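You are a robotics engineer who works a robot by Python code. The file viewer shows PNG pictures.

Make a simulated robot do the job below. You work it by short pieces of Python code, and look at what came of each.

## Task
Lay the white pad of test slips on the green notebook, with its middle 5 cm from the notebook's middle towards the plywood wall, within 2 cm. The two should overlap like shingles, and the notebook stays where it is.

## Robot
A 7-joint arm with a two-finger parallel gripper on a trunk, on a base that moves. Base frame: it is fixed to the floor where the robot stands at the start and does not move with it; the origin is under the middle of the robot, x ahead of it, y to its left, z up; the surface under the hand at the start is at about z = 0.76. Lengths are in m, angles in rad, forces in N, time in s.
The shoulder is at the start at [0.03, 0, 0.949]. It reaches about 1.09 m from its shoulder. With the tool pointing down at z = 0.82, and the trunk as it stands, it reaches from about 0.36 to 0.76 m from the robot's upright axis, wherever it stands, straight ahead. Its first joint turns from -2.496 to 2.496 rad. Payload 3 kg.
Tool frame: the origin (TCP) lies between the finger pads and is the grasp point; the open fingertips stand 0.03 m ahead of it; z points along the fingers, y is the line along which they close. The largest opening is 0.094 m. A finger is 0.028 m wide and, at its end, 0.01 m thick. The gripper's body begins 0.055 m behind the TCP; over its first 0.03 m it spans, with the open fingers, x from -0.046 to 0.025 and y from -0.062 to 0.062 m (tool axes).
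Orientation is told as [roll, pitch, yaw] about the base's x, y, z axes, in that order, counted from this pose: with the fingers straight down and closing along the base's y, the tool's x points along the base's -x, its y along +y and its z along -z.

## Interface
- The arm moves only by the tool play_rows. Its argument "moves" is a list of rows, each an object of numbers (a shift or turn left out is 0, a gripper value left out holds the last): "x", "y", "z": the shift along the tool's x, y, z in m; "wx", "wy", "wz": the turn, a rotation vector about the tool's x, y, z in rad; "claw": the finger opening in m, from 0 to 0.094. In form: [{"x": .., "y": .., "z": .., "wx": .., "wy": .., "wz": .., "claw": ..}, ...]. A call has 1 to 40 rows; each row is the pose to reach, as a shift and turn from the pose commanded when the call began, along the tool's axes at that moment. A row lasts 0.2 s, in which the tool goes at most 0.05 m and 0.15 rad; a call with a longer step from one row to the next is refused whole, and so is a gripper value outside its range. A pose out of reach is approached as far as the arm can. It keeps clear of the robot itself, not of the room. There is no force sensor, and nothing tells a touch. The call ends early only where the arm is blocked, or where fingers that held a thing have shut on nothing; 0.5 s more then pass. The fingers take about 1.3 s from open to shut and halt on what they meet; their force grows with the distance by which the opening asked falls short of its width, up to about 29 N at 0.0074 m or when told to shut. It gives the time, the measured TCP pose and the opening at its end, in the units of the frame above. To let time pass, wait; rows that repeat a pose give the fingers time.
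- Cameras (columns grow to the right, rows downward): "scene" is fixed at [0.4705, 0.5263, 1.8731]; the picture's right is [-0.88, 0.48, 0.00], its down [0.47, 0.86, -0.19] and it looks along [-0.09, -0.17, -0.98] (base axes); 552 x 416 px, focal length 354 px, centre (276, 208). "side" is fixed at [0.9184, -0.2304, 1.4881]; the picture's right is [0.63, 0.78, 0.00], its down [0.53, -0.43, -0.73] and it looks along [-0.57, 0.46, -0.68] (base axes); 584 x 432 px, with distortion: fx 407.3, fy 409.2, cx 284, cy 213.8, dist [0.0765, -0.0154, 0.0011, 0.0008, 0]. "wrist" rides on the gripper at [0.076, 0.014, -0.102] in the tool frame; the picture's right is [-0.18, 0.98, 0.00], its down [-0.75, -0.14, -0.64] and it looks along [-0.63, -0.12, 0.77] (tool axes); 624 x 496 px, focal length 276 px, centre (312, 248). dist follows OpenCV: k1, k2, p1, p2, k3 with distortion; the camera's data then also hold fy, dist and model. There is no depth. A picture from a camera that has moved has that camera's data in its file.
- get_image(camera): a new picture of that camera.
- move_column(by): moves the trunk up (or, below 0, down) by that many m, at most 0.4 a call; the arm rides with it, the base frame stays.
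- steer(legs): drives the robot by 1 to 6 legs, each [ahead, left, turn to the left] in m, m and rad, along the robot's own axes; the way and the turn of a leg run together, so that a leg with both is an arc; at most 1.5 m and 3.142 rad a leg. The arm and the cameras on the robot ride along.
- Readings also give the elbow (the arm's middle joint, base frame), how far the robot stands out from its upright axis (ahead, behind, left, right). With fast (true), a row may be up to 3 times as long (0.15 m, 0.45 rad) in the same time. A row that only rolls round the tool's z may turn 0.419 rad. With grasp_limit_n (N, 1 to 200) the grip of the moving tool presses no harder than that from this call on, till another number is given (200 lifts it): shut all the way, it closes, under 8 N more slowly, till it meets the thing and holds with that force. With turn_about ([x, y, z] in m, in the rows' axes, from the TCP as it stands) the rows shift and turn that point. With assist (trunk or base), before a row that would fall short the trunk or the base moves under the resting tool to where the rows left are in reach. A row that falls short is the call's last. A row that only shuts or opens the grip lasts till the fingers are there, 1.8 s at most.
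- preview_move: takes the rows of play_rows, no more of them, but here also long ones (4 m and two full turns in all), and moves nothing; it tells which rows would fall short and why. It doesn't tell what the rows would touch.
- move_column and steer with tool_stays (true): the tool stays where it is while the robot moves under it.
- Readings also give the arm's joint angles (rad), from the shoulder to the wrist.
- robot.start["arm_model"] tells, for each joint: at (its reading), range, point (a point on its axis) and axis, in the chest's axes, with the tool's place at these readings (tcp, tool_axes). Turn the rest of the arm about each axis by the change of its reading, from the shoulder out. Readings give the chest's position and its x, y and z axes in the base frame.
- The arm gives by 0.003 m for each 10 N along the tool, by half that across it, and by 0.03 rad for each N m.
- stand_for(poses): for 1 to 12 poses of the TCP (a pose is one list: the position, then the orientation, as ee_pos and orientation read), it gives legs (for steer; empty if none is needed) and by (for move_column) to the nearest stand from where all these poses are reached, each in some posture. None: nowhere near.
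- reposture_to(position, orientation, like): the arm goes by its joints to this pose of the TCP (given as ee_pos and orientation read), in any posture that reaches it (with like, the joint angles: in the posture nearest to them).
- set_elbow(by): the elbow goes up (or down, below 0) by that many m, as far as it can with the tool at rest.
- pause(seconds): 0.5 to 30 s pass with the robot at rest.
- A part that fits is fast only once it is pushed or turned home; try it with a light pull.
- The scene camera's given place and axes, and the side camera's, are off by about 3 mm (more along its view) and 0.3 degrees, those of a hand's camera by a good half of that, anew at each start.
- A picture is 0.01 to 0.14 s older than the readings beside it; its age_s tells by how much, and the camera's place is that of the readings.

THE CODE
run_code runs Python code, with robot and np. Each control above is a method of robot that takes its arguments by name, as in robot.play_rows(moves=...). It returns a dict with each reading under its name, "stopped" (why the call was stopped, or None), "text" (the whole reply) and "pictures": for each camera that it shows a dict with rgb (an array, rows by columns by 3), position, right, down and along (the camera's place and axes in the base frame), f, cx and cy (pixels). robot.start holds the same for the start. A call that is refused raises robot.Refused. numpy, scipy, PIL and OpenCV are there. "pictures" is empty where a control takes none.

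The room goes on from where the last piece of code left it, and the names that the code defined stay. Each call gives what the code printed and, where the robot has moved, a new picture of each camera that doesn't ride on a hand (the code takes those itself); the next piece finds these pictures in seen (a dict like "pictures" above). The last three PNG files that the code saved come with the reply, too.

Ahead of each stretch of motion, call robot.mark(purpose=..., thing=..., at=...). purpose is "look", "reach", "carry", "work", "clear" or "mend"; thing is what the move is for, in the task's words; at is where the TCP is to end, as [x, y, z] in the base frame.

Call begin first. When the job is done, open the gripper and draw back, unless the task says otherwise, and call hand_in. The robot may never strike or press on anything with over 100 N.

Request:
begin()

```text
The code runs in /workdir/runs/start0.
time: 0.0
ee_pos: [0.522, -0.0362, 1.0241]
orientation: [-0.001, 0.003, -0.001]
finger_gap: 0.0937
joint angles: [0.117, 0.157, -0.047, 0.405, 0.098, 0.349, -0.122]
elbow: [0.3404, -0.0132, 1.4012]
trunk travel left (down, up): [-0.041, 0.349]
robot x, y, heading: [0.0009, 0.0005, -0.003]
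stands out: [0.578, 0.281, 0.253, 0.252]
chest position: [0.0025, 0.001, 1.0333]
chest axes: [[1.0, 0.0, -0.0022], [0.0, 1.0, -0.0004], [0.0022, 0.0004, 1.0]]
at 0 s; pictures: scene, side
```

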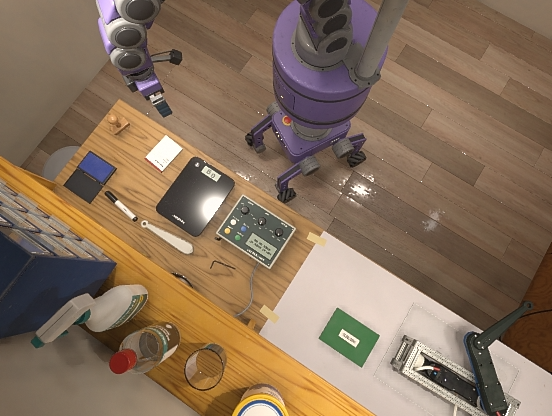

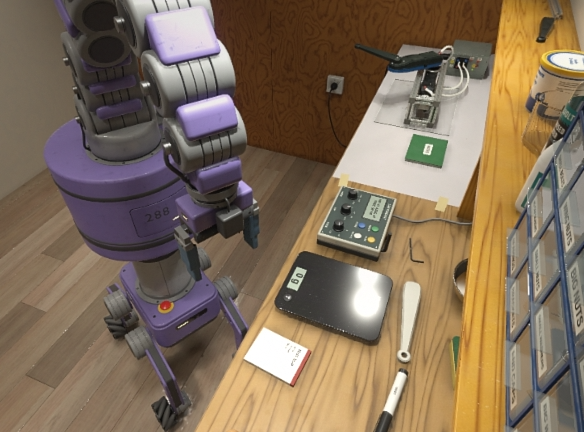

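```python
from PIL import Image
import cv2
s=robot.start
print({k:v for k,v in s.items() if k not in('pictures',)})
for n,p in s['pictures'].items():
    print(n,{k:(v if k!='rgb' else v.shape) for k,v in p.items()})
def up(p,name,box=None,k=3):
    a=p['rgb'] if isinstance(p,dict) else p
    if box: a=a[box[1]:box[3],box[0]:box[2]]
    Image.fromarray(np.asarray(a).astype('uint8')).resize((a.shape[1]*k,a.shape[0]*k),Image.BICUBIC).save(name)
up(s['pictures']['scene'],'a.png')
up(s['pictures']['side'],'b.png')
w=robot.get_image(camera='wrist')
print(w['text'])
up(w['pictures']['wrist'],'c.png',k=2)
```

```text
{'stopped': None, 'text': 'time: 0.0\nee_pos: [0.522, -0.0362, 1.0241]\norientation: [-0.001, 0.003, -0.001]\nfinger_gap: 0.0937\njoint angles: [0.117, 0.157, -0.047, 0.405, 0.098, 0.349, -0.122]\nelbow: [0.3404, -0.0132, 1.4012]\ntrunk travel left (down, up): [-0.041, 0.349]\nrobot x, y, heading: [0.0009, 0.0005, -0.003]\nstands out: [0.578, 0.281, 0.253, 0.252]\nchest position: [0.0025, 0.001, 1.0333]\nchest axes: [[1.0, 0.0, -0.0022], [0.0, 1.0, -0.0004], [0.0022, 0.0004, 1.0]]', 'time': 0.0, 'ee_pos': [0.522, -0.0362, 1.0241], 'orientation': [-0.001, 0.003, -0.001], 'finger_gap': 0.0937, 'joint angles': [0.117, 0.157, -0.047, 0.405, 0.098, 0.349, -0.122], 'elbow': [0.3404, -0.0132, 1.4012], 'trunk travel left (down, up)': [-0.041, 0.349], 'robot x, y, heading': [0.0009, 0.0005, -0.003], 'stands out': [0.578, 0.281, 0.253, 0.252], 'chest position': [0.0025, 0.001, 1.0333], 'chest axes': [[1.0, 0.0, -0.0022], [0.0, 1.0, -0.0004], [0.0022, 0.0004, 1.0]], 'arm_model': {'at': [0.11711, 0.15743, -0.0473, 0.40561, 0.09721, 0.34872, -0.12287], 'range': [[-2.46091, 2.46091], [-0.41888, 0.64577], [-0.62832, 0.62832], [-0.29671, 0.64577], [-2.86234, 2.86234], [-0.68068,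 0.68068], [-3.00197, 3.00197]], 'point': [[0.0279, -0.0004, -0.0841], [0.059, -0.0042, 0.1332], [0.1207, -0.0083, 0.2547], [0.3373, -0.0147, 0.3699], [0.396, -0.0219, 0.3359], [0.5154, -0.0365, 0.1895], [0.5156, -0.0365, 0.1295]], 'axis': [[0.0022, 0.0004, -1.0], [0.3505, 2.9795, 0.0019], [1.7709, -0.2077, -0.9059], [0.2953, 3.9751, -0.3342], [0.8606, -0.1058, -0.4981], [0.3672, 2.9774, 0.0019], [0.0032, 0.0003, -1.0]], 'slides': [False, False, False, False, False, False, False], 'tcp': [0.516, -0.0365, -0.0055], 'tool_axes': [[-1.0, -0.0001, -0.0032], [-0.0001, 1.0, 0.0003], [0.0032, 0.0003, -1.0]]}}
scene {'position': array([0.4705, 0.5263, 1.8731]), 'right': array([-0.8795,  0.4759,  0.    ]), 'down': array([ 0.467 ,  0.8632, -0.1918]), 'along': array([-0.0913, -0.1687, -0.9814]), 'f': 354.3, 'cx': 276.0, 'cy': 208.0, 'age_s': 0.069, 'rgb': (416, 552, 3)}
wrist {'position': array([ 0.4446, -0.0226,  1.1276]), 'right': array([ 1.838e-01,  9.829e-01, -8.000e-04]), 'down': array([ 0.7541, -0.1406,  0.6415]), 'along': array([ 0.6305, -0.1185, -0.7671]), 'f': 276.4, 'cx': 312.0, 'cy': 248.0, 'age_s': 0.045, 'rgb': (496, 624, 3)}
side {'position': array([ 0.9184, -0.2304,  1.4881]), 'right': array([0.6266, 0.7794, 0.    ]), 'down': array([ 0.5299, -0.426 , -0.7333]), 'along': array([-0.5715,  0.4594, -0.6799]), 'f': 407.3, 'cx': 284.0, 'cy': 213.8, 'fy': 409.2, 'dist': array([ 0.0765, -0.0154,  0.0011,  0.0008,  0.    ]), 'model': 'radial', 'age_s': 0.066, 'rgb': (432, 584, 3)}
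taken
at 0 s; pictures: a.png, b.png, c.png
```

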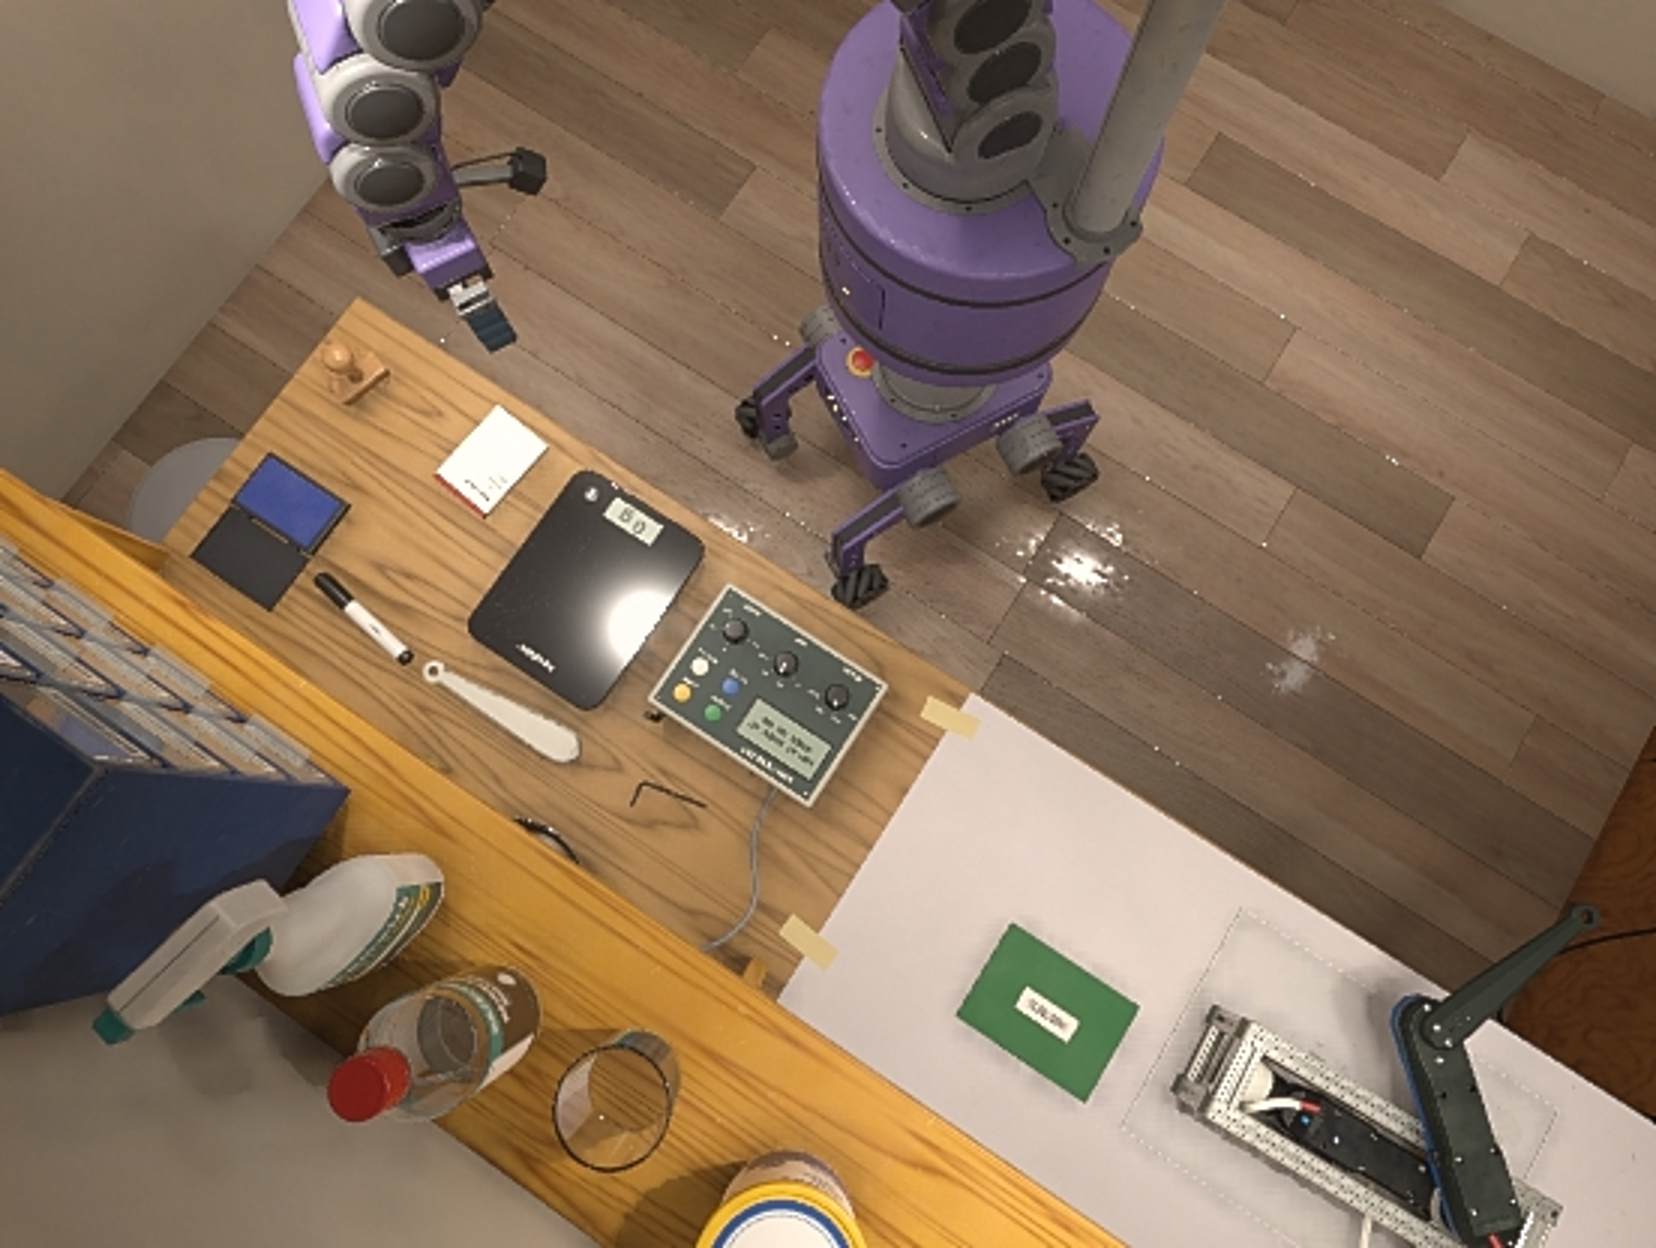

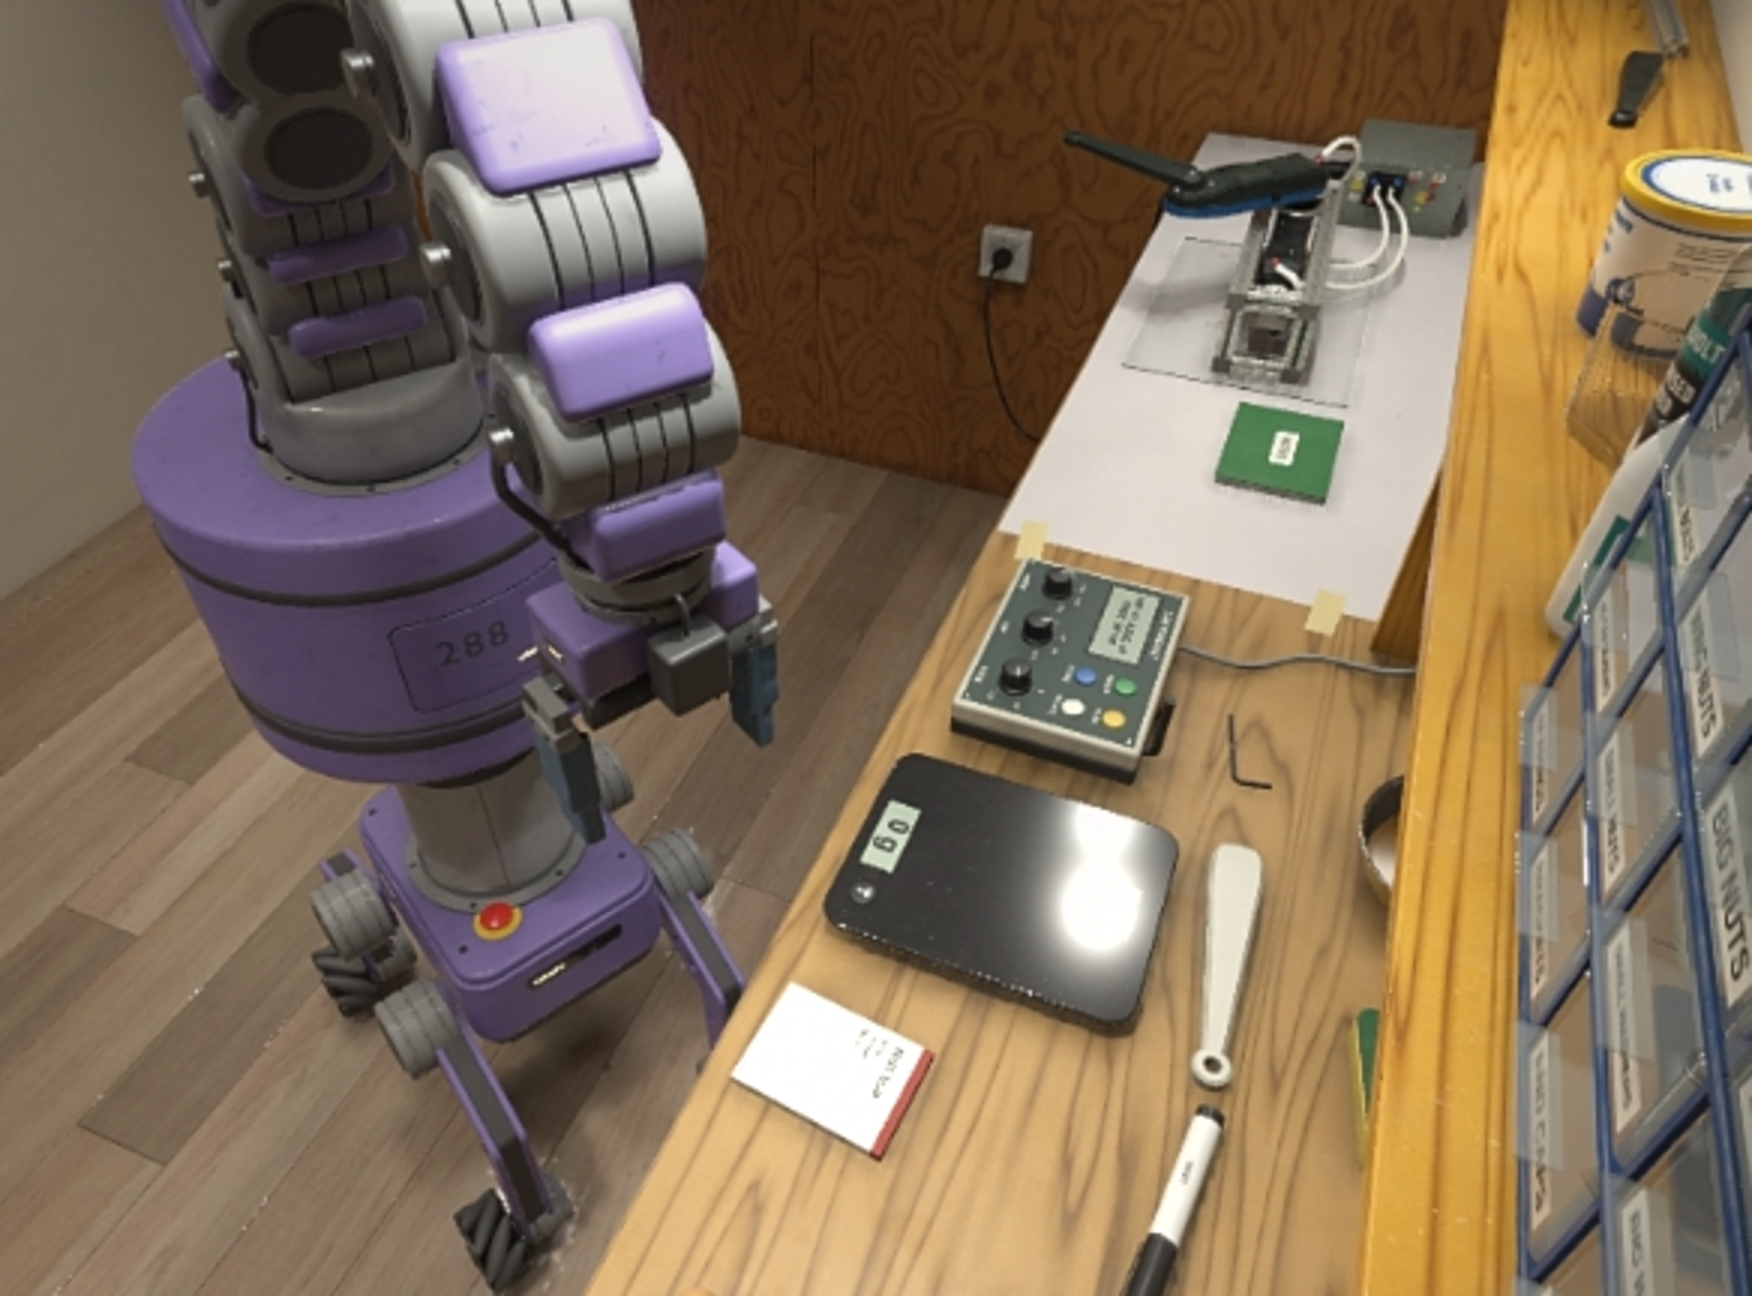

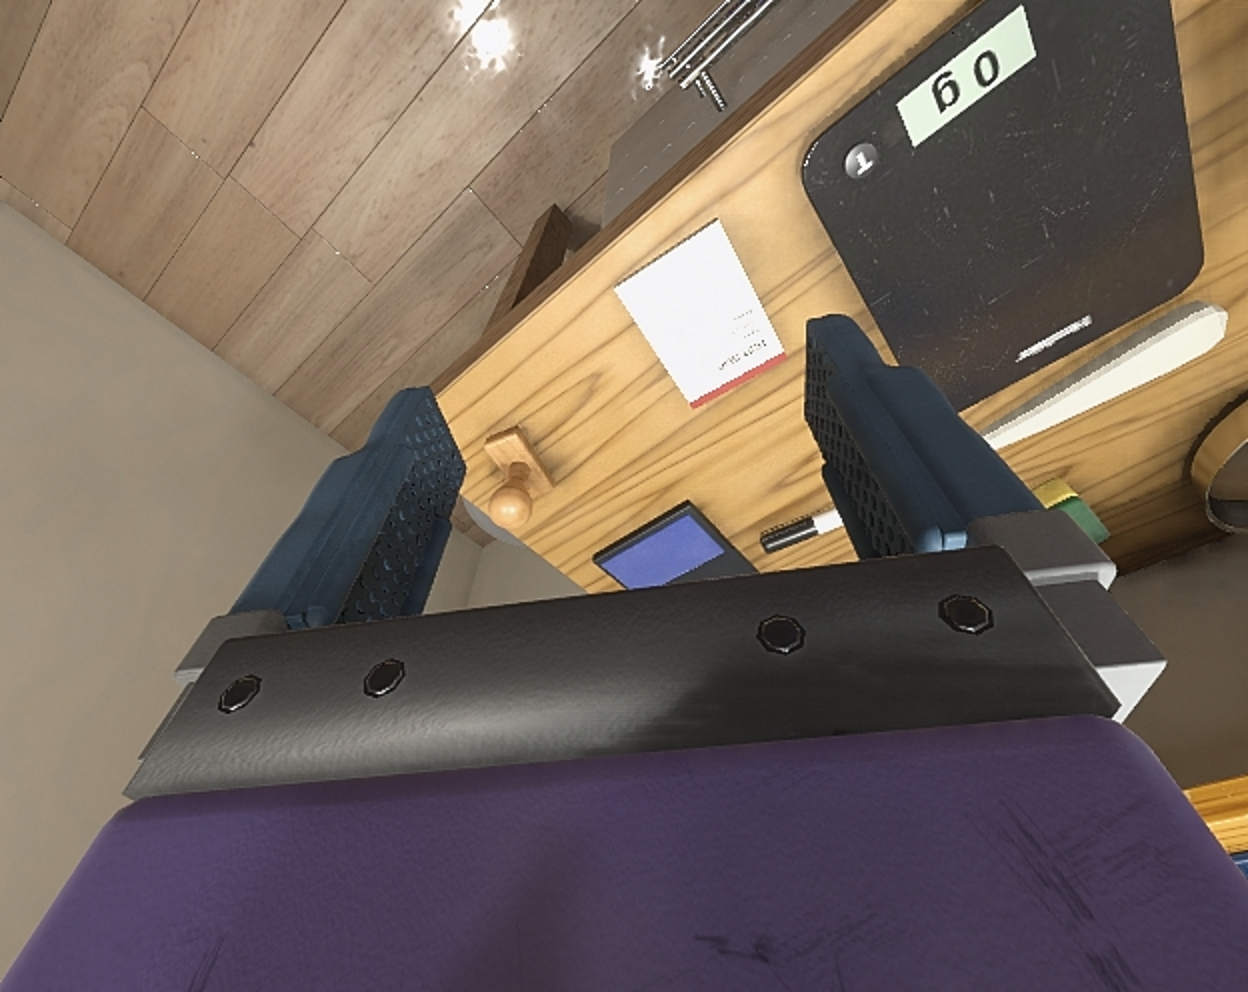

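```python
P0=dict(s['pictures']); P0['wrist']=w['pictures']['wrist']
def crop(p,box,k=10):
    a=np.asarray(p['rgb'])[box[1]:box[3],box[0]:box[2]].astype('uint8')
    return Image.fromarray(a).resize((a.shape[1]*k,a.shape[0]*k),Image.BICUBIC)
def sheet(ims,name):
    W=sum(i.width for i in ims);H=max(i.height for i in ims)
    o=Image.new('RGB',(W,H));x=0
    for i in ims:o.paste(i,(x,0));x+=i.width
    o.save(name)
sheet([crop(P0['scene'],(135,125,195,185)),crop(P0['side'],(235,320,320,395))],'a.png')
sheet([crop(P0['wrist'],(300,100,400,210))],'b.png')
sheet([crop(P0['scene'],(310,300,390,375)),crop(P0['side'],(395,125,460,175))],'c.png')
```

```text
at 0 s; pictures: a.png, b.png, c.png
```

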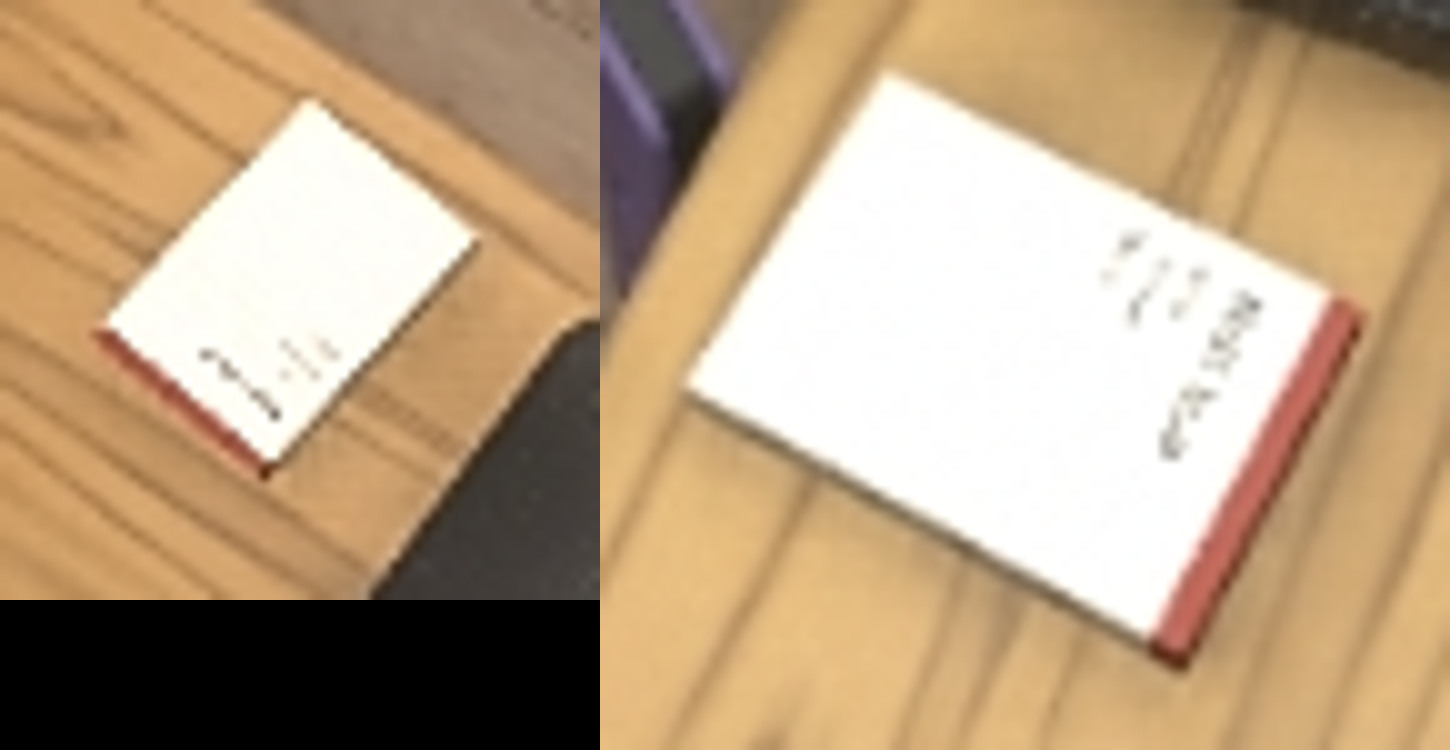

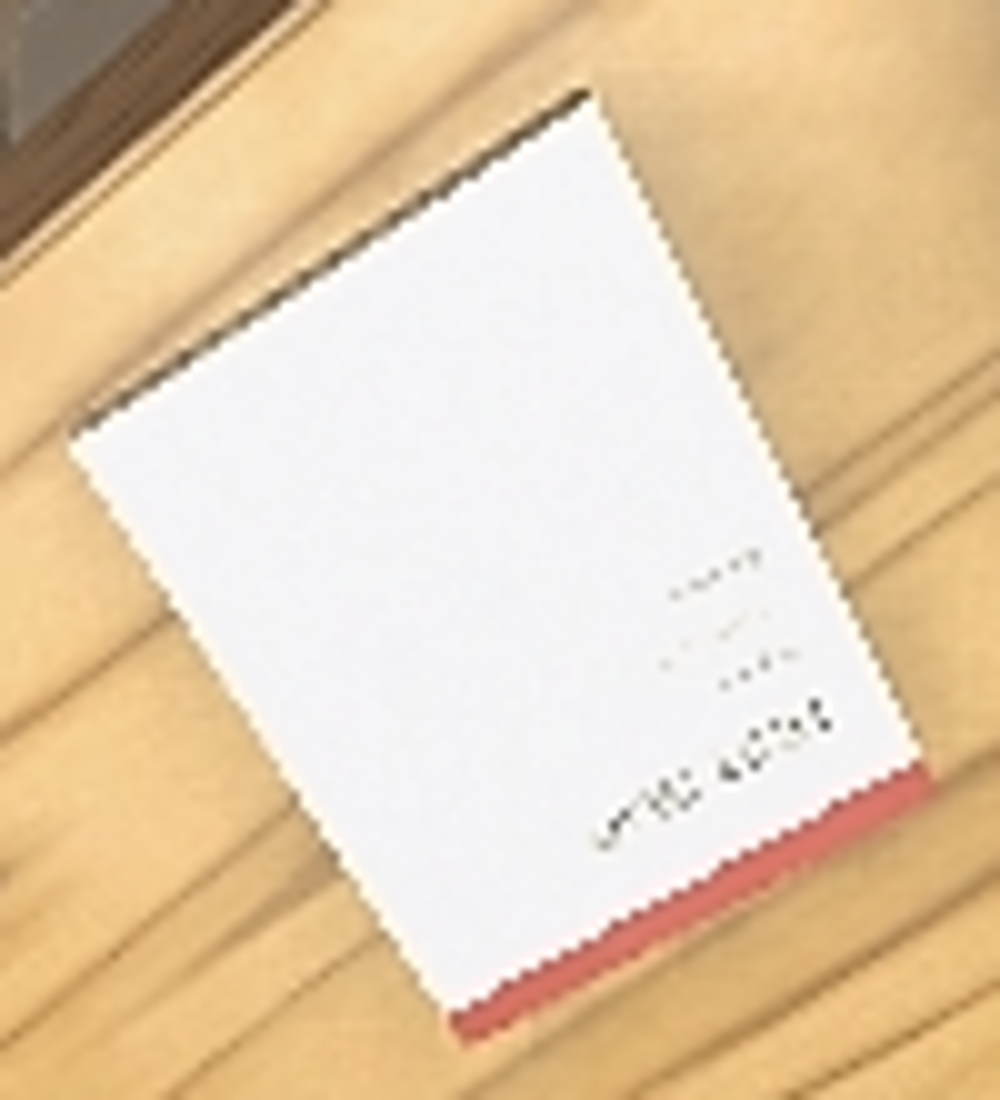

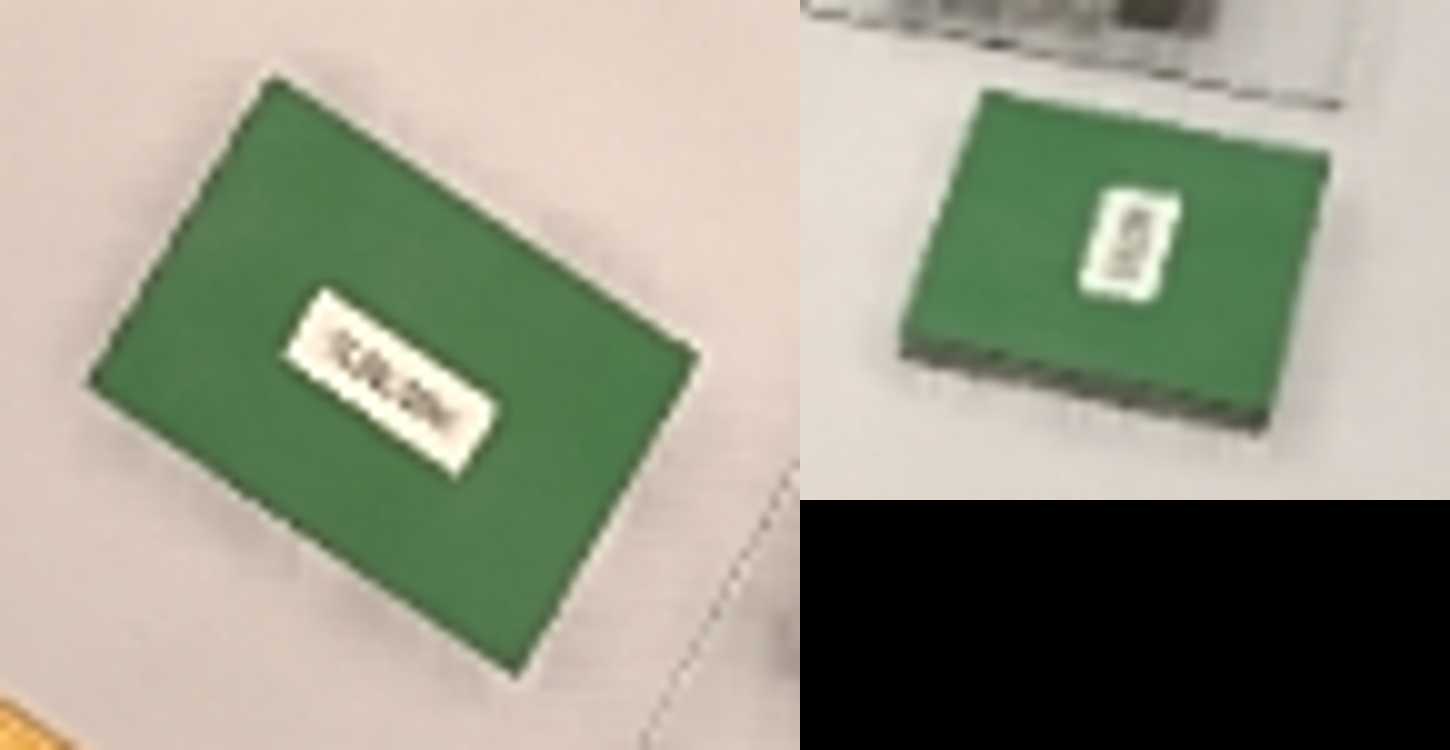

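```python
np.set_printoptions(precision=4,suppress=True,linewidth=150)
def ray(p,uv):
    fx=p['f'];fy=p.get('fy',fx)
    if 'dist' in p:
        K=np.array([[fx,0,p['cx']],[0,fy,p['cy']],[0,0,1]])
        x,y=cv2.undistortPoints(np.array([[uv]],float),K,np.array(p['dist'],float))[0,0]
    else: x=(uv[0]-p['cx'])/fx;y=(uv[1]-p['cy'])/fy
    d=x*np.array(p['right'])+y*np.array(p['down'])+np.array(p['along'])
    return np.array(p['position']),d/np.linalg.norm(d)
def proj(p,X):
    d=np.array(X)-p['position'];c=np.array([d@p['right'],d@p['down'],d@p['along']])
    fx=p['f'];fy=p.get('fy',fx)
    K=np.array([[fx,0,p['cx']],[0,fy,p['cy']],[0,0,1]])
    return cv2.projectPoints(c[None],np.zeros(3),np.zeros(3),K,np.array(p.get('dist',np.zeros(5)),float))[0][0,0]
def onz(p,uv,z):
    o,d=ray(p,uv);return o+d*(z-o[2])/d[2]
def tri(obs):
    A=np.zeros((3,3));b=np.zeros(3);R=[ray(p,uv) for p,uv in obs]
    for o,d in R:
        M=np.eye(3)-np.outer(d,d);A+=M;b+=M@o
    X=np.linalg.solve(A,b)
    return X,np.array([np.linalg.norm(np.cross(X-o,d)) for o,d in R])
sc,sd,wr=P0['scene'],P0['side'],P0['wrist']
def cc(l,o,dx=0): return [((u-dx)/10+o[0],v/10+o[1]) for u,v in l]
pa=cc([(307,96),(480,237),(266,477),(92,335)],(135,125))
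pb=cc([(683,386),(886,66),(1364,310),(1184,657)],(235,320),600)
pc=cc([(68,443),(594,96),(940,790),(466,1050)],(300,100))
pad=[]
for a,b,c in zip(pa,pb,pc):
    X,e=tri([(sc,a),(sd,b),(wr,c)]);pad.append(X);print(X,e,tri([(sc,a),(sd,b)])[0],tri([(wr,c),(sd,b)])[0],tri([(wr,c),(sc,a)])[0])
pad=np.array(pad)
def rect(q):
    q=np.array(q);print('centre',q.mean(0),[ (round(np.linalg.norm(q[(i+1)%4]-q[i]),4),round(np.degrees(np.arctan2(*(q[(i+1)%4]-q[i])[[1,0]])),1)) for i in range(4)])
rect(pad)
na=cc([(273,70),(702,354),(519,682),(84,384)],(310,300))
nb=cc([(901,326),(982,88),(1334,153),(1271,408)],(395,125),800)
nbk=[]
for a,b in zip(na,nb):
    X,e=tri([(sc,a),(sd,b)]);nbk.append(X);print(X,e)
nbk=np.array(nbk);rect(nbk)
for p,l in((sc,pa),(sd,pb),(wr,pc)): rect([onz(p,u,0.766) for u in l])
# tapes
for a,b in [((950/3,717/3),(1032/3,540/3)),((808/3,941/3),(1326/3,612/3)),((433/3,672/3),(1211/3,1066/3)),((638/3,785/3),(1236/3,781/3)),((1585/3,916/3),(1072/3,138/3)),((1432/3,1027/3),(1195/3,180/3)),((1243/3,908/3),(1122/3,366/3)),((1122/3,1130/3),(1347/3,405/3))]:
    print(tri([(sc,a),(sd,b)]))
print('table edge',[onz(sc,(u/3,v/3),0.76) for u,v in [(358,297),(975,692),(1650,1118)]])
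print('wall foot',[onz(sd,(u/3,v/3),0) for u,v in [(745,437),(1005,497)]],[onz(sc,(u/3,v/3),0) for u,v in [(1652,735),(1570,895)]])
```

```text
[ 0.5708 -0.053   0.7665] [0.0029 0.0032 0.0027] [ 0.5727 -0.0528  0.7698] [ 0.5703 -0.0514  0.7618] [ 0.5692 -0.0537  0.7686]
[0.5414 0.0174 0.7659] [0.002  0.0022 0.0022] [0.5431 0.0173 0.7682] [0.5407 0.0191 0.7616] [0.5404 0.0168 0.7674]
[0.6396 0.0581 0.7654] [0.002  0.0021 0.0011] [0.6402 0.0577 0.7663] [0.6403 0.0598 0.7625] [0.6378 0.0578 0.7682]
[ 0.6689 -0.0118  0.7672] [0.0022 0.0025 0.0012] [ 0.6696 -0.0118  0.769 ] [ 0.6696 -0.0104  0.7644] [ 0.6671 -0.0122  0.7692]
centre [0.6052 0.0027 0.7662] [(np.float64(0.0763), np.float64(112.6)), (np.float64(0.1063), np.float64(22.6)), (np.float64(0.0758), np.float64(-67.2)), (np.float64(0.1064), np.float64(-157.2))]
[0.3511 0.6914 0.7724] [0.0009 0.0009]
[0.2791 0.8227 0.7679] [0.0001 0.0001]
[0.374  0.8747 0.7689] [0.0001 0.0001]
[0.445  0.7421 0.7717] [0.0004 0.0004]
centre [0.3623 0.7827 0.7702] [(np.float64(0.1498), np.float64(118.8)), (np.float64(0.1083), np.float64(28.7)), (np.float64(0.1504), np.float64(-61.8)), (np.float64(0.1067), np.float64(-151.6))]
centre [0.6051 0.0002 0.766 ] [(np.float64(0.0776), np.float64(112.1)), (np.float64(0.1049), np.float64(23.1)), (np.float64(0.077), np.float64(-67.3)), (np.float64(0.1057), np.float64(-156.6))]
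centre [0.6071 0.0043 0.766 ] [(np.float64(0.0756), np.float64(113.2)), (np.float64(0.1063), np.float64(22.1)), (np.float64(0.0743), np.float64(-67.3)), (np.float64(0.1057), np.float64(-157.2))]
centre [0.6034 0.0029 0.766 ] [(np.float64(0.076), np.float64(112.4)), (np.float64(0.1074), np.float64(22.5)), (np.float64(0.0763), np.float64(-66.9)), (np.float64(0.1083), np.float64(-157.6))]
(array([0.303 , 0.4841, 0.7608]), array([0.0014, 0.0014]))
(array([0.5404, 0.6121, 0.7613]), array([0.0009, 0.0009]))
(array([0.7562, 0.1854, 0.7718]), array([0.0003, 0.0003]))
(array([0.6192, 0.3907, 0.765 ]), array([0.0014, 0.0014]))
(array([-0.0699,  0.8988,  0.9264]), array([0.0009, 0.0009]))
(array([0.1006, 0.9119, 0.9277]), array([0.0016, 0.0016]))
(array([0.1368, 0.7944, 0.758 ]), array([0.0011, 0.0011]))
(array([0.3532, 0.9126, 0.7629]), array([0.0013, 0.0013]))
table edge [array([ 0.6563, -0.2517,  0.76  ]), array([0.2654, 0.4729, 0.76  ]), array([-0.106 ,  1.1507,  0.76  ])]
wall foot [array([-0.9865,  1.0018,  0.    ]), array([-0.4735,  1.2902,  0.    ])] [array([-0.8843,  1.0694,  0.    ]), array([-0.5952,  1.2237,  0.    ])]
at 0 s; pictures: none, as the robot has not moved
```

```python
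from scipy.spatial.transform import Rotation as Rot
th=np.radians(28.6);N=np.array([np.cos(th),np.sin(th),0]);U=np.array([-np.sin(th),np.cos(th),0])
def nu(X): X=np.array(X);return np.array([X@N,X@U,X[2]])
# shelf front edge: a line along U, seen by both cameras
def line_nz(p,uv):
    o,d=ray(p,uv);return np.array([o@N,o[2]]),np.array([d@N,d[2]])
for a,b in [((400/3,735/3),(1440/3,520/3)),((1000/3,1165/3),(1385/3,1100/3))]:
    o1,d1=line_nz(sc,a);o2,d2=line_nz(sd,b)
    t=np.linalg.solve(np.c_[d1,-d2],o2-o1);print('shelf edge n,z',o1+t[0]*d1)
print('cams',nu(sc['position']),nu(sd['position']))
for nm,a,b in [('rig foot1',(1217,1015),(1220,362)),('rig foot2',(1180,1090),(1295,375)),('rig top1',(1252,1025),(1232,295)),('rig top2',(1205,1112),(1322,305)),('tub lid',(778,1250),(1705,182))]:
    X,e=tri([(sc,np.array(a)/3),(sd,np.array(b)/3)]);print(nm,nu(X),e)
print('pad',nu(pad.mean(0)),'nb',nu(nbk.mean(0)))
R0=np.diag([-1.,1,-1])
def Rof(o): return Rot.from_euler('xyz',o).as_matrix()@R0
cmd={'p':np.array(s['ee_pos']),'R':Rof(s['orientation'])}
def rows_for(poses,claw=None):
    out=[]
    for i,(p,R) in enumerate(poses):
        d=cmd['R'].T@(p-cmd['p']);wv=Rot.from_matrix(cmd['R'].T@R).as_rotvec()
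        r=dict(x=d[0],y=d[1],z=d[2],wx=wv[0],wy=wv[1],wz=wv[2]);r={k:float(v) for k,v in r.items()}
        if claw is not None:r['claw']=claw
        out.append(r)
    return out
def path(ctrl,R1,n):
    C=[cmd['p']]+[np.array(c,float) for c in ctrl];wv=Rot.from_matrix(cmd['R'].T@R1).as_rotvec();out=[]
    for i in range(1,n+1):
        t=i/n;t=0.5*t+0.5*(3*t*t-2*t**3)
        Q=C
        while len(Q)>1:Q=[(1-t)*a+t*b for a,b in zip(Q,Q[1:])]
        out.append((Q[0],cmd['R']@Rot.from_rotvec(wv*t).as_matrix()))
    return out
def play(poses,claw=None,**k):
    r=robot.play_rows(moves=rows_for(poses,claw),**k);cmd['p'],cmd['R']=poses[-1];print(r['stopped'],r['text']);return r
yawp=np.radians(22.6)
pre=np.array([0.605,0.0025,0.845])
ps=path([[0.6,0.0,0.95],pre],Rof([0,0,yawp]),9)
print(robot.preview_move(moves=rows_for(ps+[(np.array([0.605,0.0025,0.791]),Rof([0,0,yawp]))]))['text'])
tgt=nbk.mean(0)+0.05*U
print(tgt,robot.stand_for(poses=[[tgt[0],tgt[1],z,0,0,th] for z in(0.80,0.9)]))
```

```text
shelf edge n,z [0.7721 1.1297]
shelf edge n,z [0.803  0.9975]
cams [0.665  0.2369 1.8731] [ 0.696  -0.6419  1.4881]
rig foot1 [0.605  0.6542 0.7732] [0.0001 0.0001]
rig foot2 [0.6855 0.6581 0.7721] [0.0001 0.0001]
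rig top1 [0.6002 0.6551 0.8524] [0.0005 0.0005]
rig top2 [0.69   0.6527 0.859 ] [0.0022 0.0022]
tub lid [0.9032 0.3525 1.132 ] [0.0014 0.0014]
pad [ 0.5326 -0.2873  0.7662] nb [0.6928 0.5138 0.7702]
every row is in reach
[0.3384 0.8266 0.7702] {'stopped': None, 'text': 'legs: [[0.0, 0.225, 0.0]]\nby: 0.0', 'legs': [[0.0, 0.225, 0.0]], 'by': 0.0, 'pictures': {}}
at 0 s; pictures: scene, side
```

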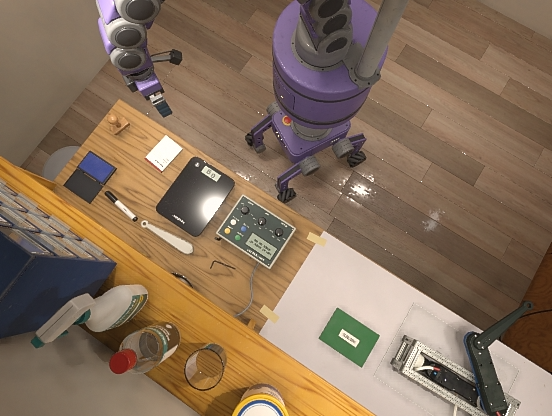

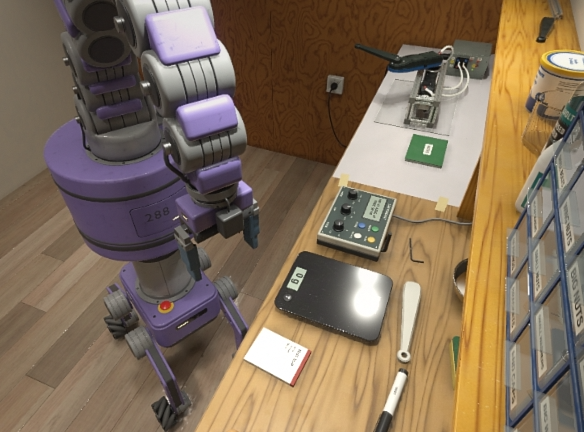

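```python
robot.mark(purpose="reach",thing="white pad of test slips",at=[0.605,0.0025,0.791])
r1=play(ps)
w1=robot.get_image(camera='wrist')['pictures']['wrist']
print({k:v for k,v in w1.items() if k!='rgb'})
up(w1,'a.png',k=3)
```

```text
None time: 3.0
ee_pos: [0.6031, 0.0024, 0.8463]
orientation: [-0.004, -0.004, 0.393]
finger_gap: 0.0937
joint angles: [0.024, 0.316, -0.028, 0.347, 0.04, 0.265, -0.403]
elbow: [0.4531, 0.0073, 1.2552]
joints allow a turn about the tool's z of: [3.491, -2.618]
trunk travel left (down, up): [-0.041, 0.349]
robot x, y, heading: [0.0009, 0.0005, -0.003]
stands out: [0.653, 0.281, 0.253, 0.252]
chest position: [0.0035, 0.001, 1.0331]
chest axes: [[1.0, 0.0, -0.0027], [0.0, 1.0, -0.0005], [0.0027, 0.0005, 1.0]]
{'position': array([ 0.5263, -0.0144,  0.9495]), 'right': array([-0.2098,  0.9778, -0.0054]), 'down': array([0.7461, 0.1637, 0.6453]), 'along': array([ 0.6319,  0.1314, -0.7639]), 'f': 276.4, 'cx': 312.0, 'cy': 248.0, 'age_s': 0.035}
at 3 s; pictures: scene, side, a.png
```

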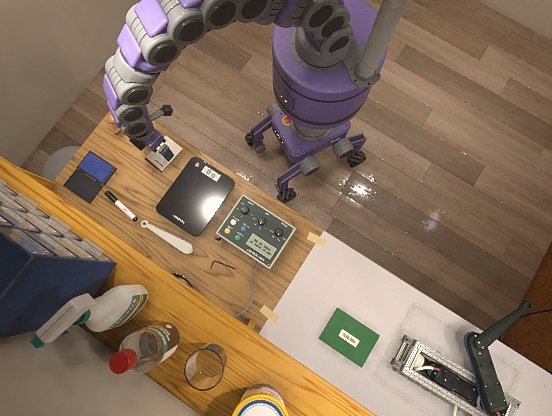

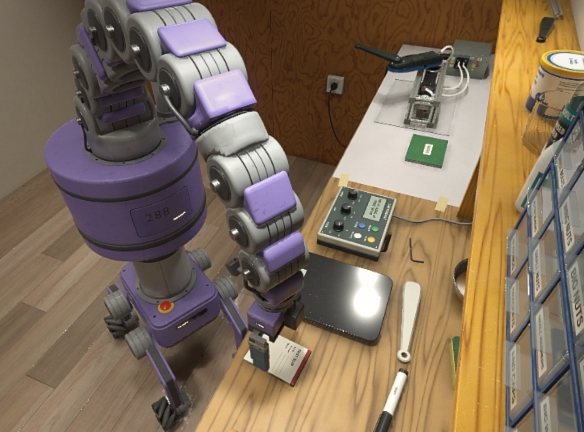

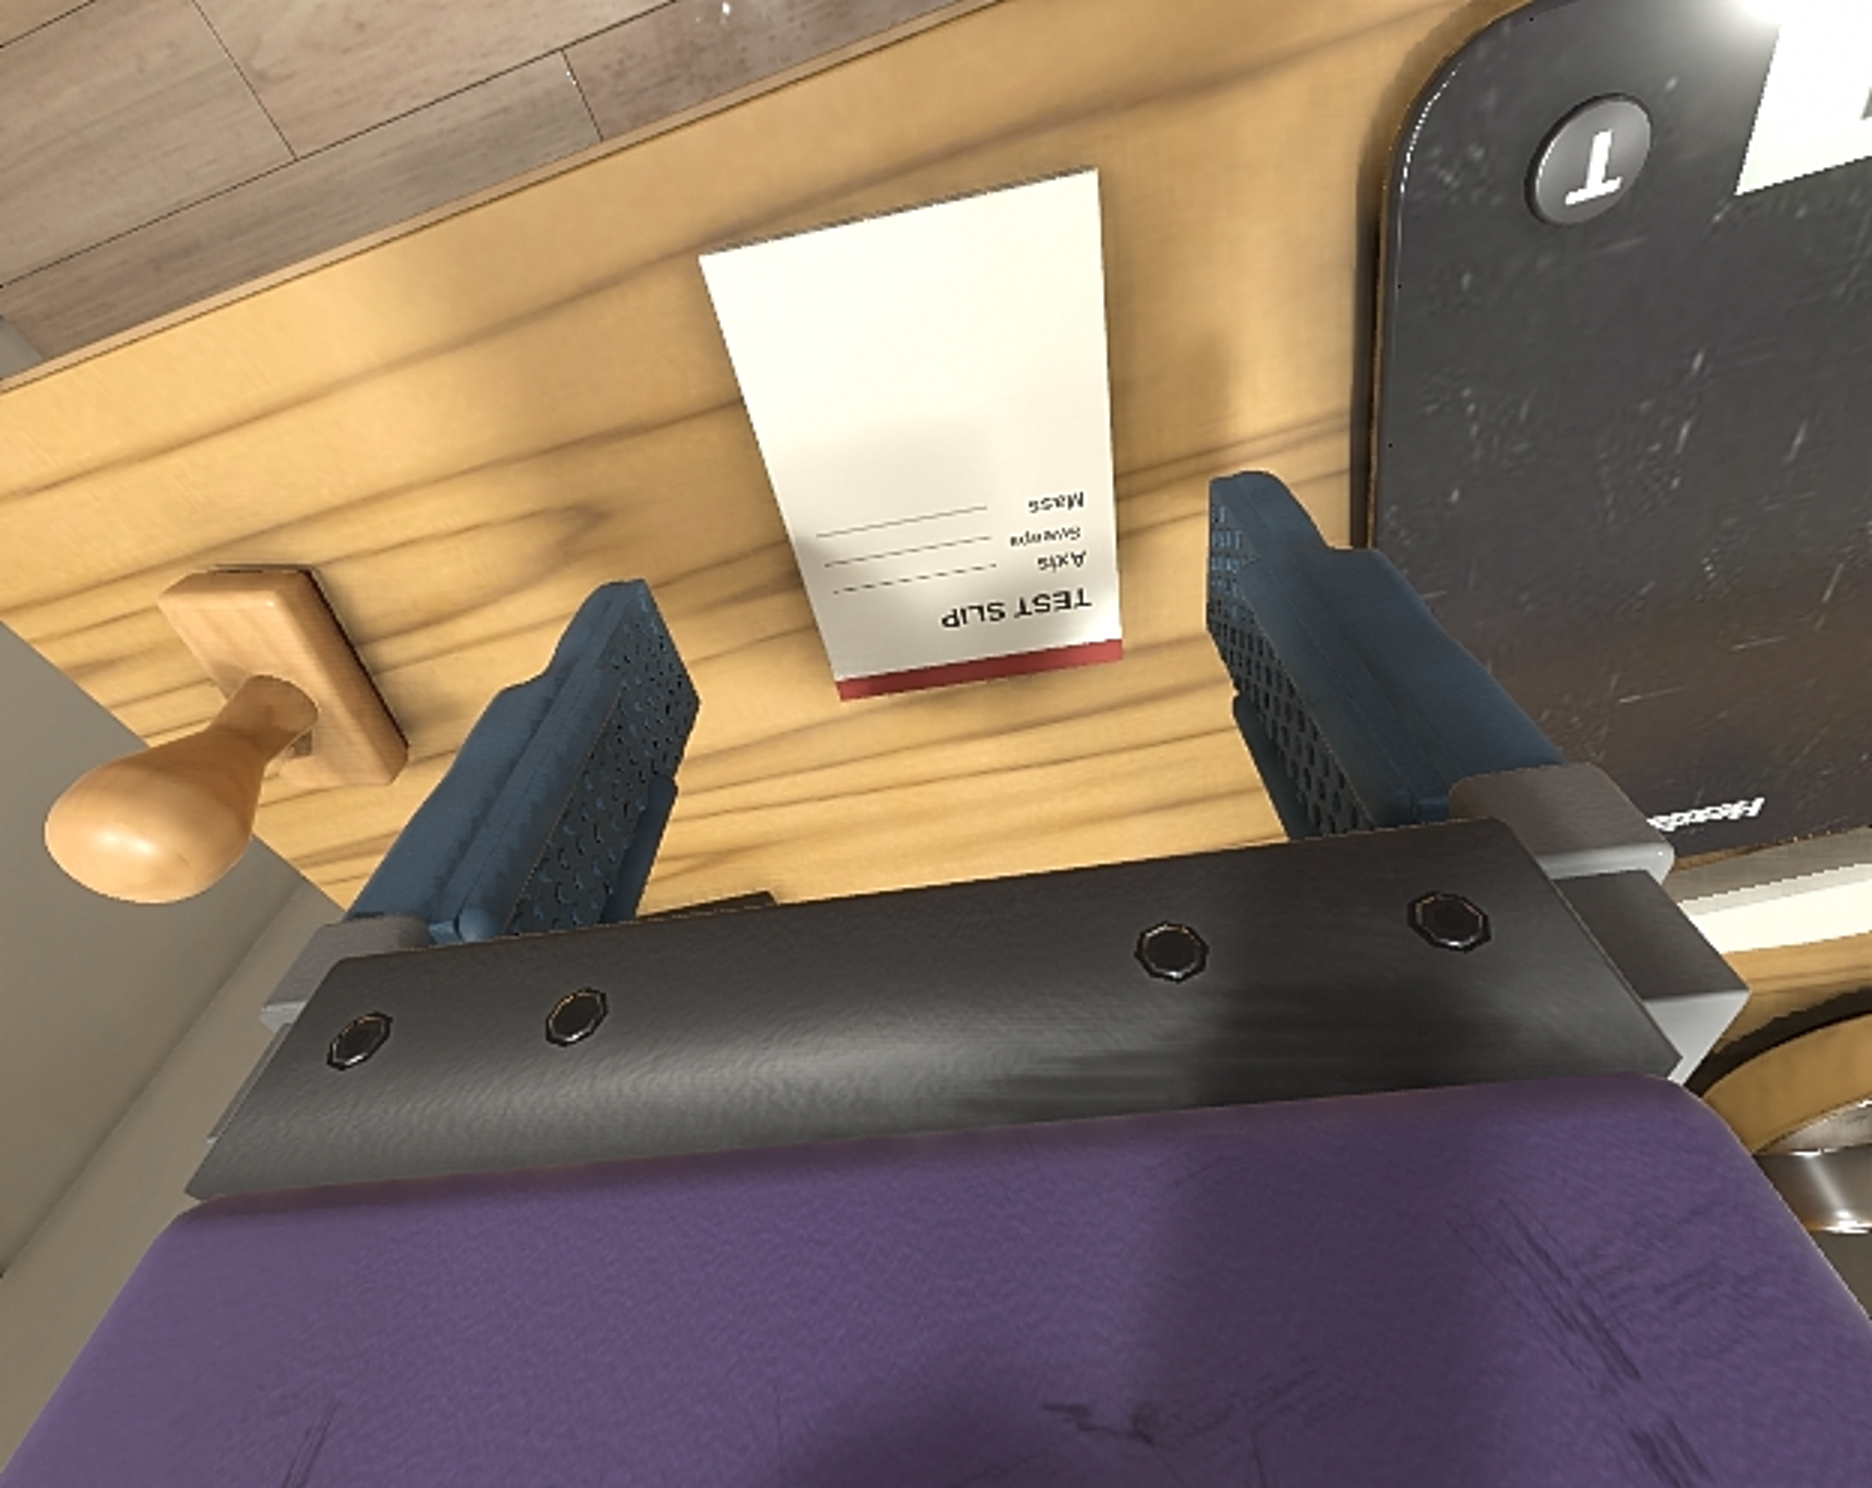

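```python
pd=[(698/3,256/3),(1098/3,169/3),(1123/3,658/3),(841/3,701/3)]
q=[]
for a,b,c,d in zip(pa,pb,pc,pd):
    print(tri([(wr,c),(w1,d)]),tri([(sc,a),(sd,b),(wr,c),(w1,d)]))
for z in(0.764,0.766,0.768,0.77):
    print(z);rect([onz(w1,u,z) for u in pd]);rect([onz(wr,u,z) for u in pc])
Rm=Rof(r1['orientation']);pm=np.array(r1['ee_pos'])
print('cam in tool',Rm.T@(w1['position']-pm))
for y in(-0.047,0.047):
    for x in(0.014,-0.014):
        X=pm+Rm@np.array([x,y,0.03]);print(x,y,proj(w1,X)*3,(proj(seen['side'],X)-[235,300])*10,(proj(seen['scene'],X)-[135,125])*10)
S1=dict(seen)
sheet([crop(seen['side'],(235,300,320,395)),crop(seen['scene'],(135,125,195,185))],'a.png')
# thickness: intensity profile across the visible side faces
def prof(p,A,B,lo=-0.012,hi=0.006):
    from scipy.ndimage import map_coordinates as mc
    g=np.asarray(p['rgb']).astype(float)
    for dz in np.arange(hi,lo,-0.001):
        uv=np.array([proj(p,A+(B-A)*t+[0,0,dz]) for t in np.linspace(.1,.85,60)])-0.5
        print(round(dz*1000),[int(mc(g[...,c],[uv[:,1],uv[:,0]],order=1).mean()) for c in range(3)],end=' | ')
    print()
prof(sd,onz(sd,pb[0],.766),onz(sd,pb[3],.766))
prof(wr,onz(wr,pc[0],.766),onz(wr,pc[1],.766))
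sheet([crop(sd,(420,0,584,432),4),crop(sc,(60,200,380,416),4)],'b.png')
```

```text
(array([ 0.5651, -0.0521,  0.7745]), array([0.0001, 0.0001])) (array([ 0.5698, -0.0533,  0.7655]), array([0.0033, 0.004 , 0.0016, 0.0028]))
(array([0.5371, 0.0163, 0.7732]), array([0.0003, 0.0003])) (array([0.5404, 0.0174, 0.7654]), array([0.0027, 0.0029, 0.0011, 0.0029]))
(array([0.6357, 0.0576, 0.7705]), array([0.0002, 0.0002])) (array([0.6393, 0.0586, 0.7654]), array([0.0022, 0.0022, 0.0006, 0.0014]))
(array([ 0.6671, -0.0118,  0.7678]), array([0.0001, 0.0001])) (array([ 0.6688, -0.0118,  0.7666]), array([0.0023, 0.0026, 0.0008, 0.0006]))
0.764
centre [0.6036 0.0029 0.764 ] [(np.float64(0.0778), np.float64(112.6)), (np.float64(0.1104), np.float64(22.8)), (np.float64(0.0784), np.float64(-67.0)), (np.float64(0.111), np.float64(-157.5))]
centre [0.6043 0.003  0.764 ] [(np.float64(0.0764), np.float64(112.4)), (np.float64(0.108), np.float64(22.5)), (np.float64(0.0767), np.float64(-66.9)), (np.float64(0.1089), np.float64(-157.6))]
0.766
centre [0.6028 0.0027 0.766 ] [(np.float64(0.077), np.float64(112.6)), (np.float64(0.1092), np.float64(22.8)), (np.float64(0.0775), np.float64(-67.0)), (np.float64(0.1098), np.float64(-157.5))]
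centre [0.6034 0.0029 0.766 ] [(np.float64(0.076), np.float64(112.4)), (np.float64(0.1074), np.float64(22.5)), (np.float64(0.0763), np.float64(-66.9)), (np.float64(0.1083), np.float64(-157.6))]
0.768
centre [0.6019 0.0025 0.768 ] [(np.float64(0.0761), np.float64(112.6)), (np.float64(0.108), np.float64(22.8)), (np.float64(0.0767), np.float64(-67.0)), (np.float64(0.1086), np.float64(-157.5))]
centre [0.6025 0.0028 0.768 ] [(np.float64(0.0756), np.float64(112.4)), (np.float64(0.1068), np.float64(22.5)), (np.float64(0.0759), np.float64(-66.9)), (np.float64(0.1077), np.float64(-157.6))]
0.77
centre [0.6011 0.0024 0.77  ] [(np.float64(0.0753), np.float64(112.6)), (np.float64(0.1068), np.float64(22.8)), (np.float64(0.0758), np.float64(-67.0)), (np.float64(0.1074), np.float64(-157.5))]
centre [0.6017 0.0026 0.77  ] [(np.float64(0.0751), np.float64(112.4)), (np.float64(0.1062), np.float64(22.5)), (np.float64(0.0754), np.float64(-66.9)), (np.float64(0.1071), np.float64(-157.6))]
cam in tool [ 0.077   0.0135 -0.1036]
0.014 -0.047 [670.3492 577.8104] [198.8196 576.0823] [165.4774 111.4461]
-0.014 -0.047 [723.5861 700.3325] [337.292 650.217] [104.7266 176.31  ]
0.014 0.047 [1203.7913  487.2265] [459.7442 162.8883] [386.0948 290.1411]
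-0.014 0.047 [1200.3438  628.6992] [590.2033 225.3381] [325.594  356.3415]
6 [254, 254, 251] | 5 [253, 251, 247] | 4 [249, 246, 240] | 3 [242, 237, 228] | 2 [229, 222, 211] | 1 [212, 203, 189] | 0 [193, 182, 165] | -1 [173, 160, 141] | -2 [157, 142, 121] | -3 [146, 129, 105] | -4 [140, 121, 95] | -5 [140, 120, 91] | -6 [146, 123, 92] | -7 [154, 129, 96] | -8 [163, 137, 101] | -9 [172, 144, 106] | -10 [179, 150, 111] | -11 [184, 154, 113] | 
6 [250, 247, 244] | 5 [251, 247, 243] | 4 [249, 245, 239] | 3 [242, 236, 229] | 2 [228, 221, 210] | 1 [206, 197, 184] | 0 [182, 170, 155] | -1 [162, 148, 129] | -2 [150, 133, 111] | -3 [147, 128, 103] | -4 [154, 132, 104] | -5 [167, 144, 113] | -6 [185, 160, 126] | -7 [204, 177, 141] | -8 [219, 191, 153] | -9 [229, 200, 159] | -10 [233, 203, 161] | -11 [233, 202, 159] |
at 3 s; pictures: a.png, b.png
```

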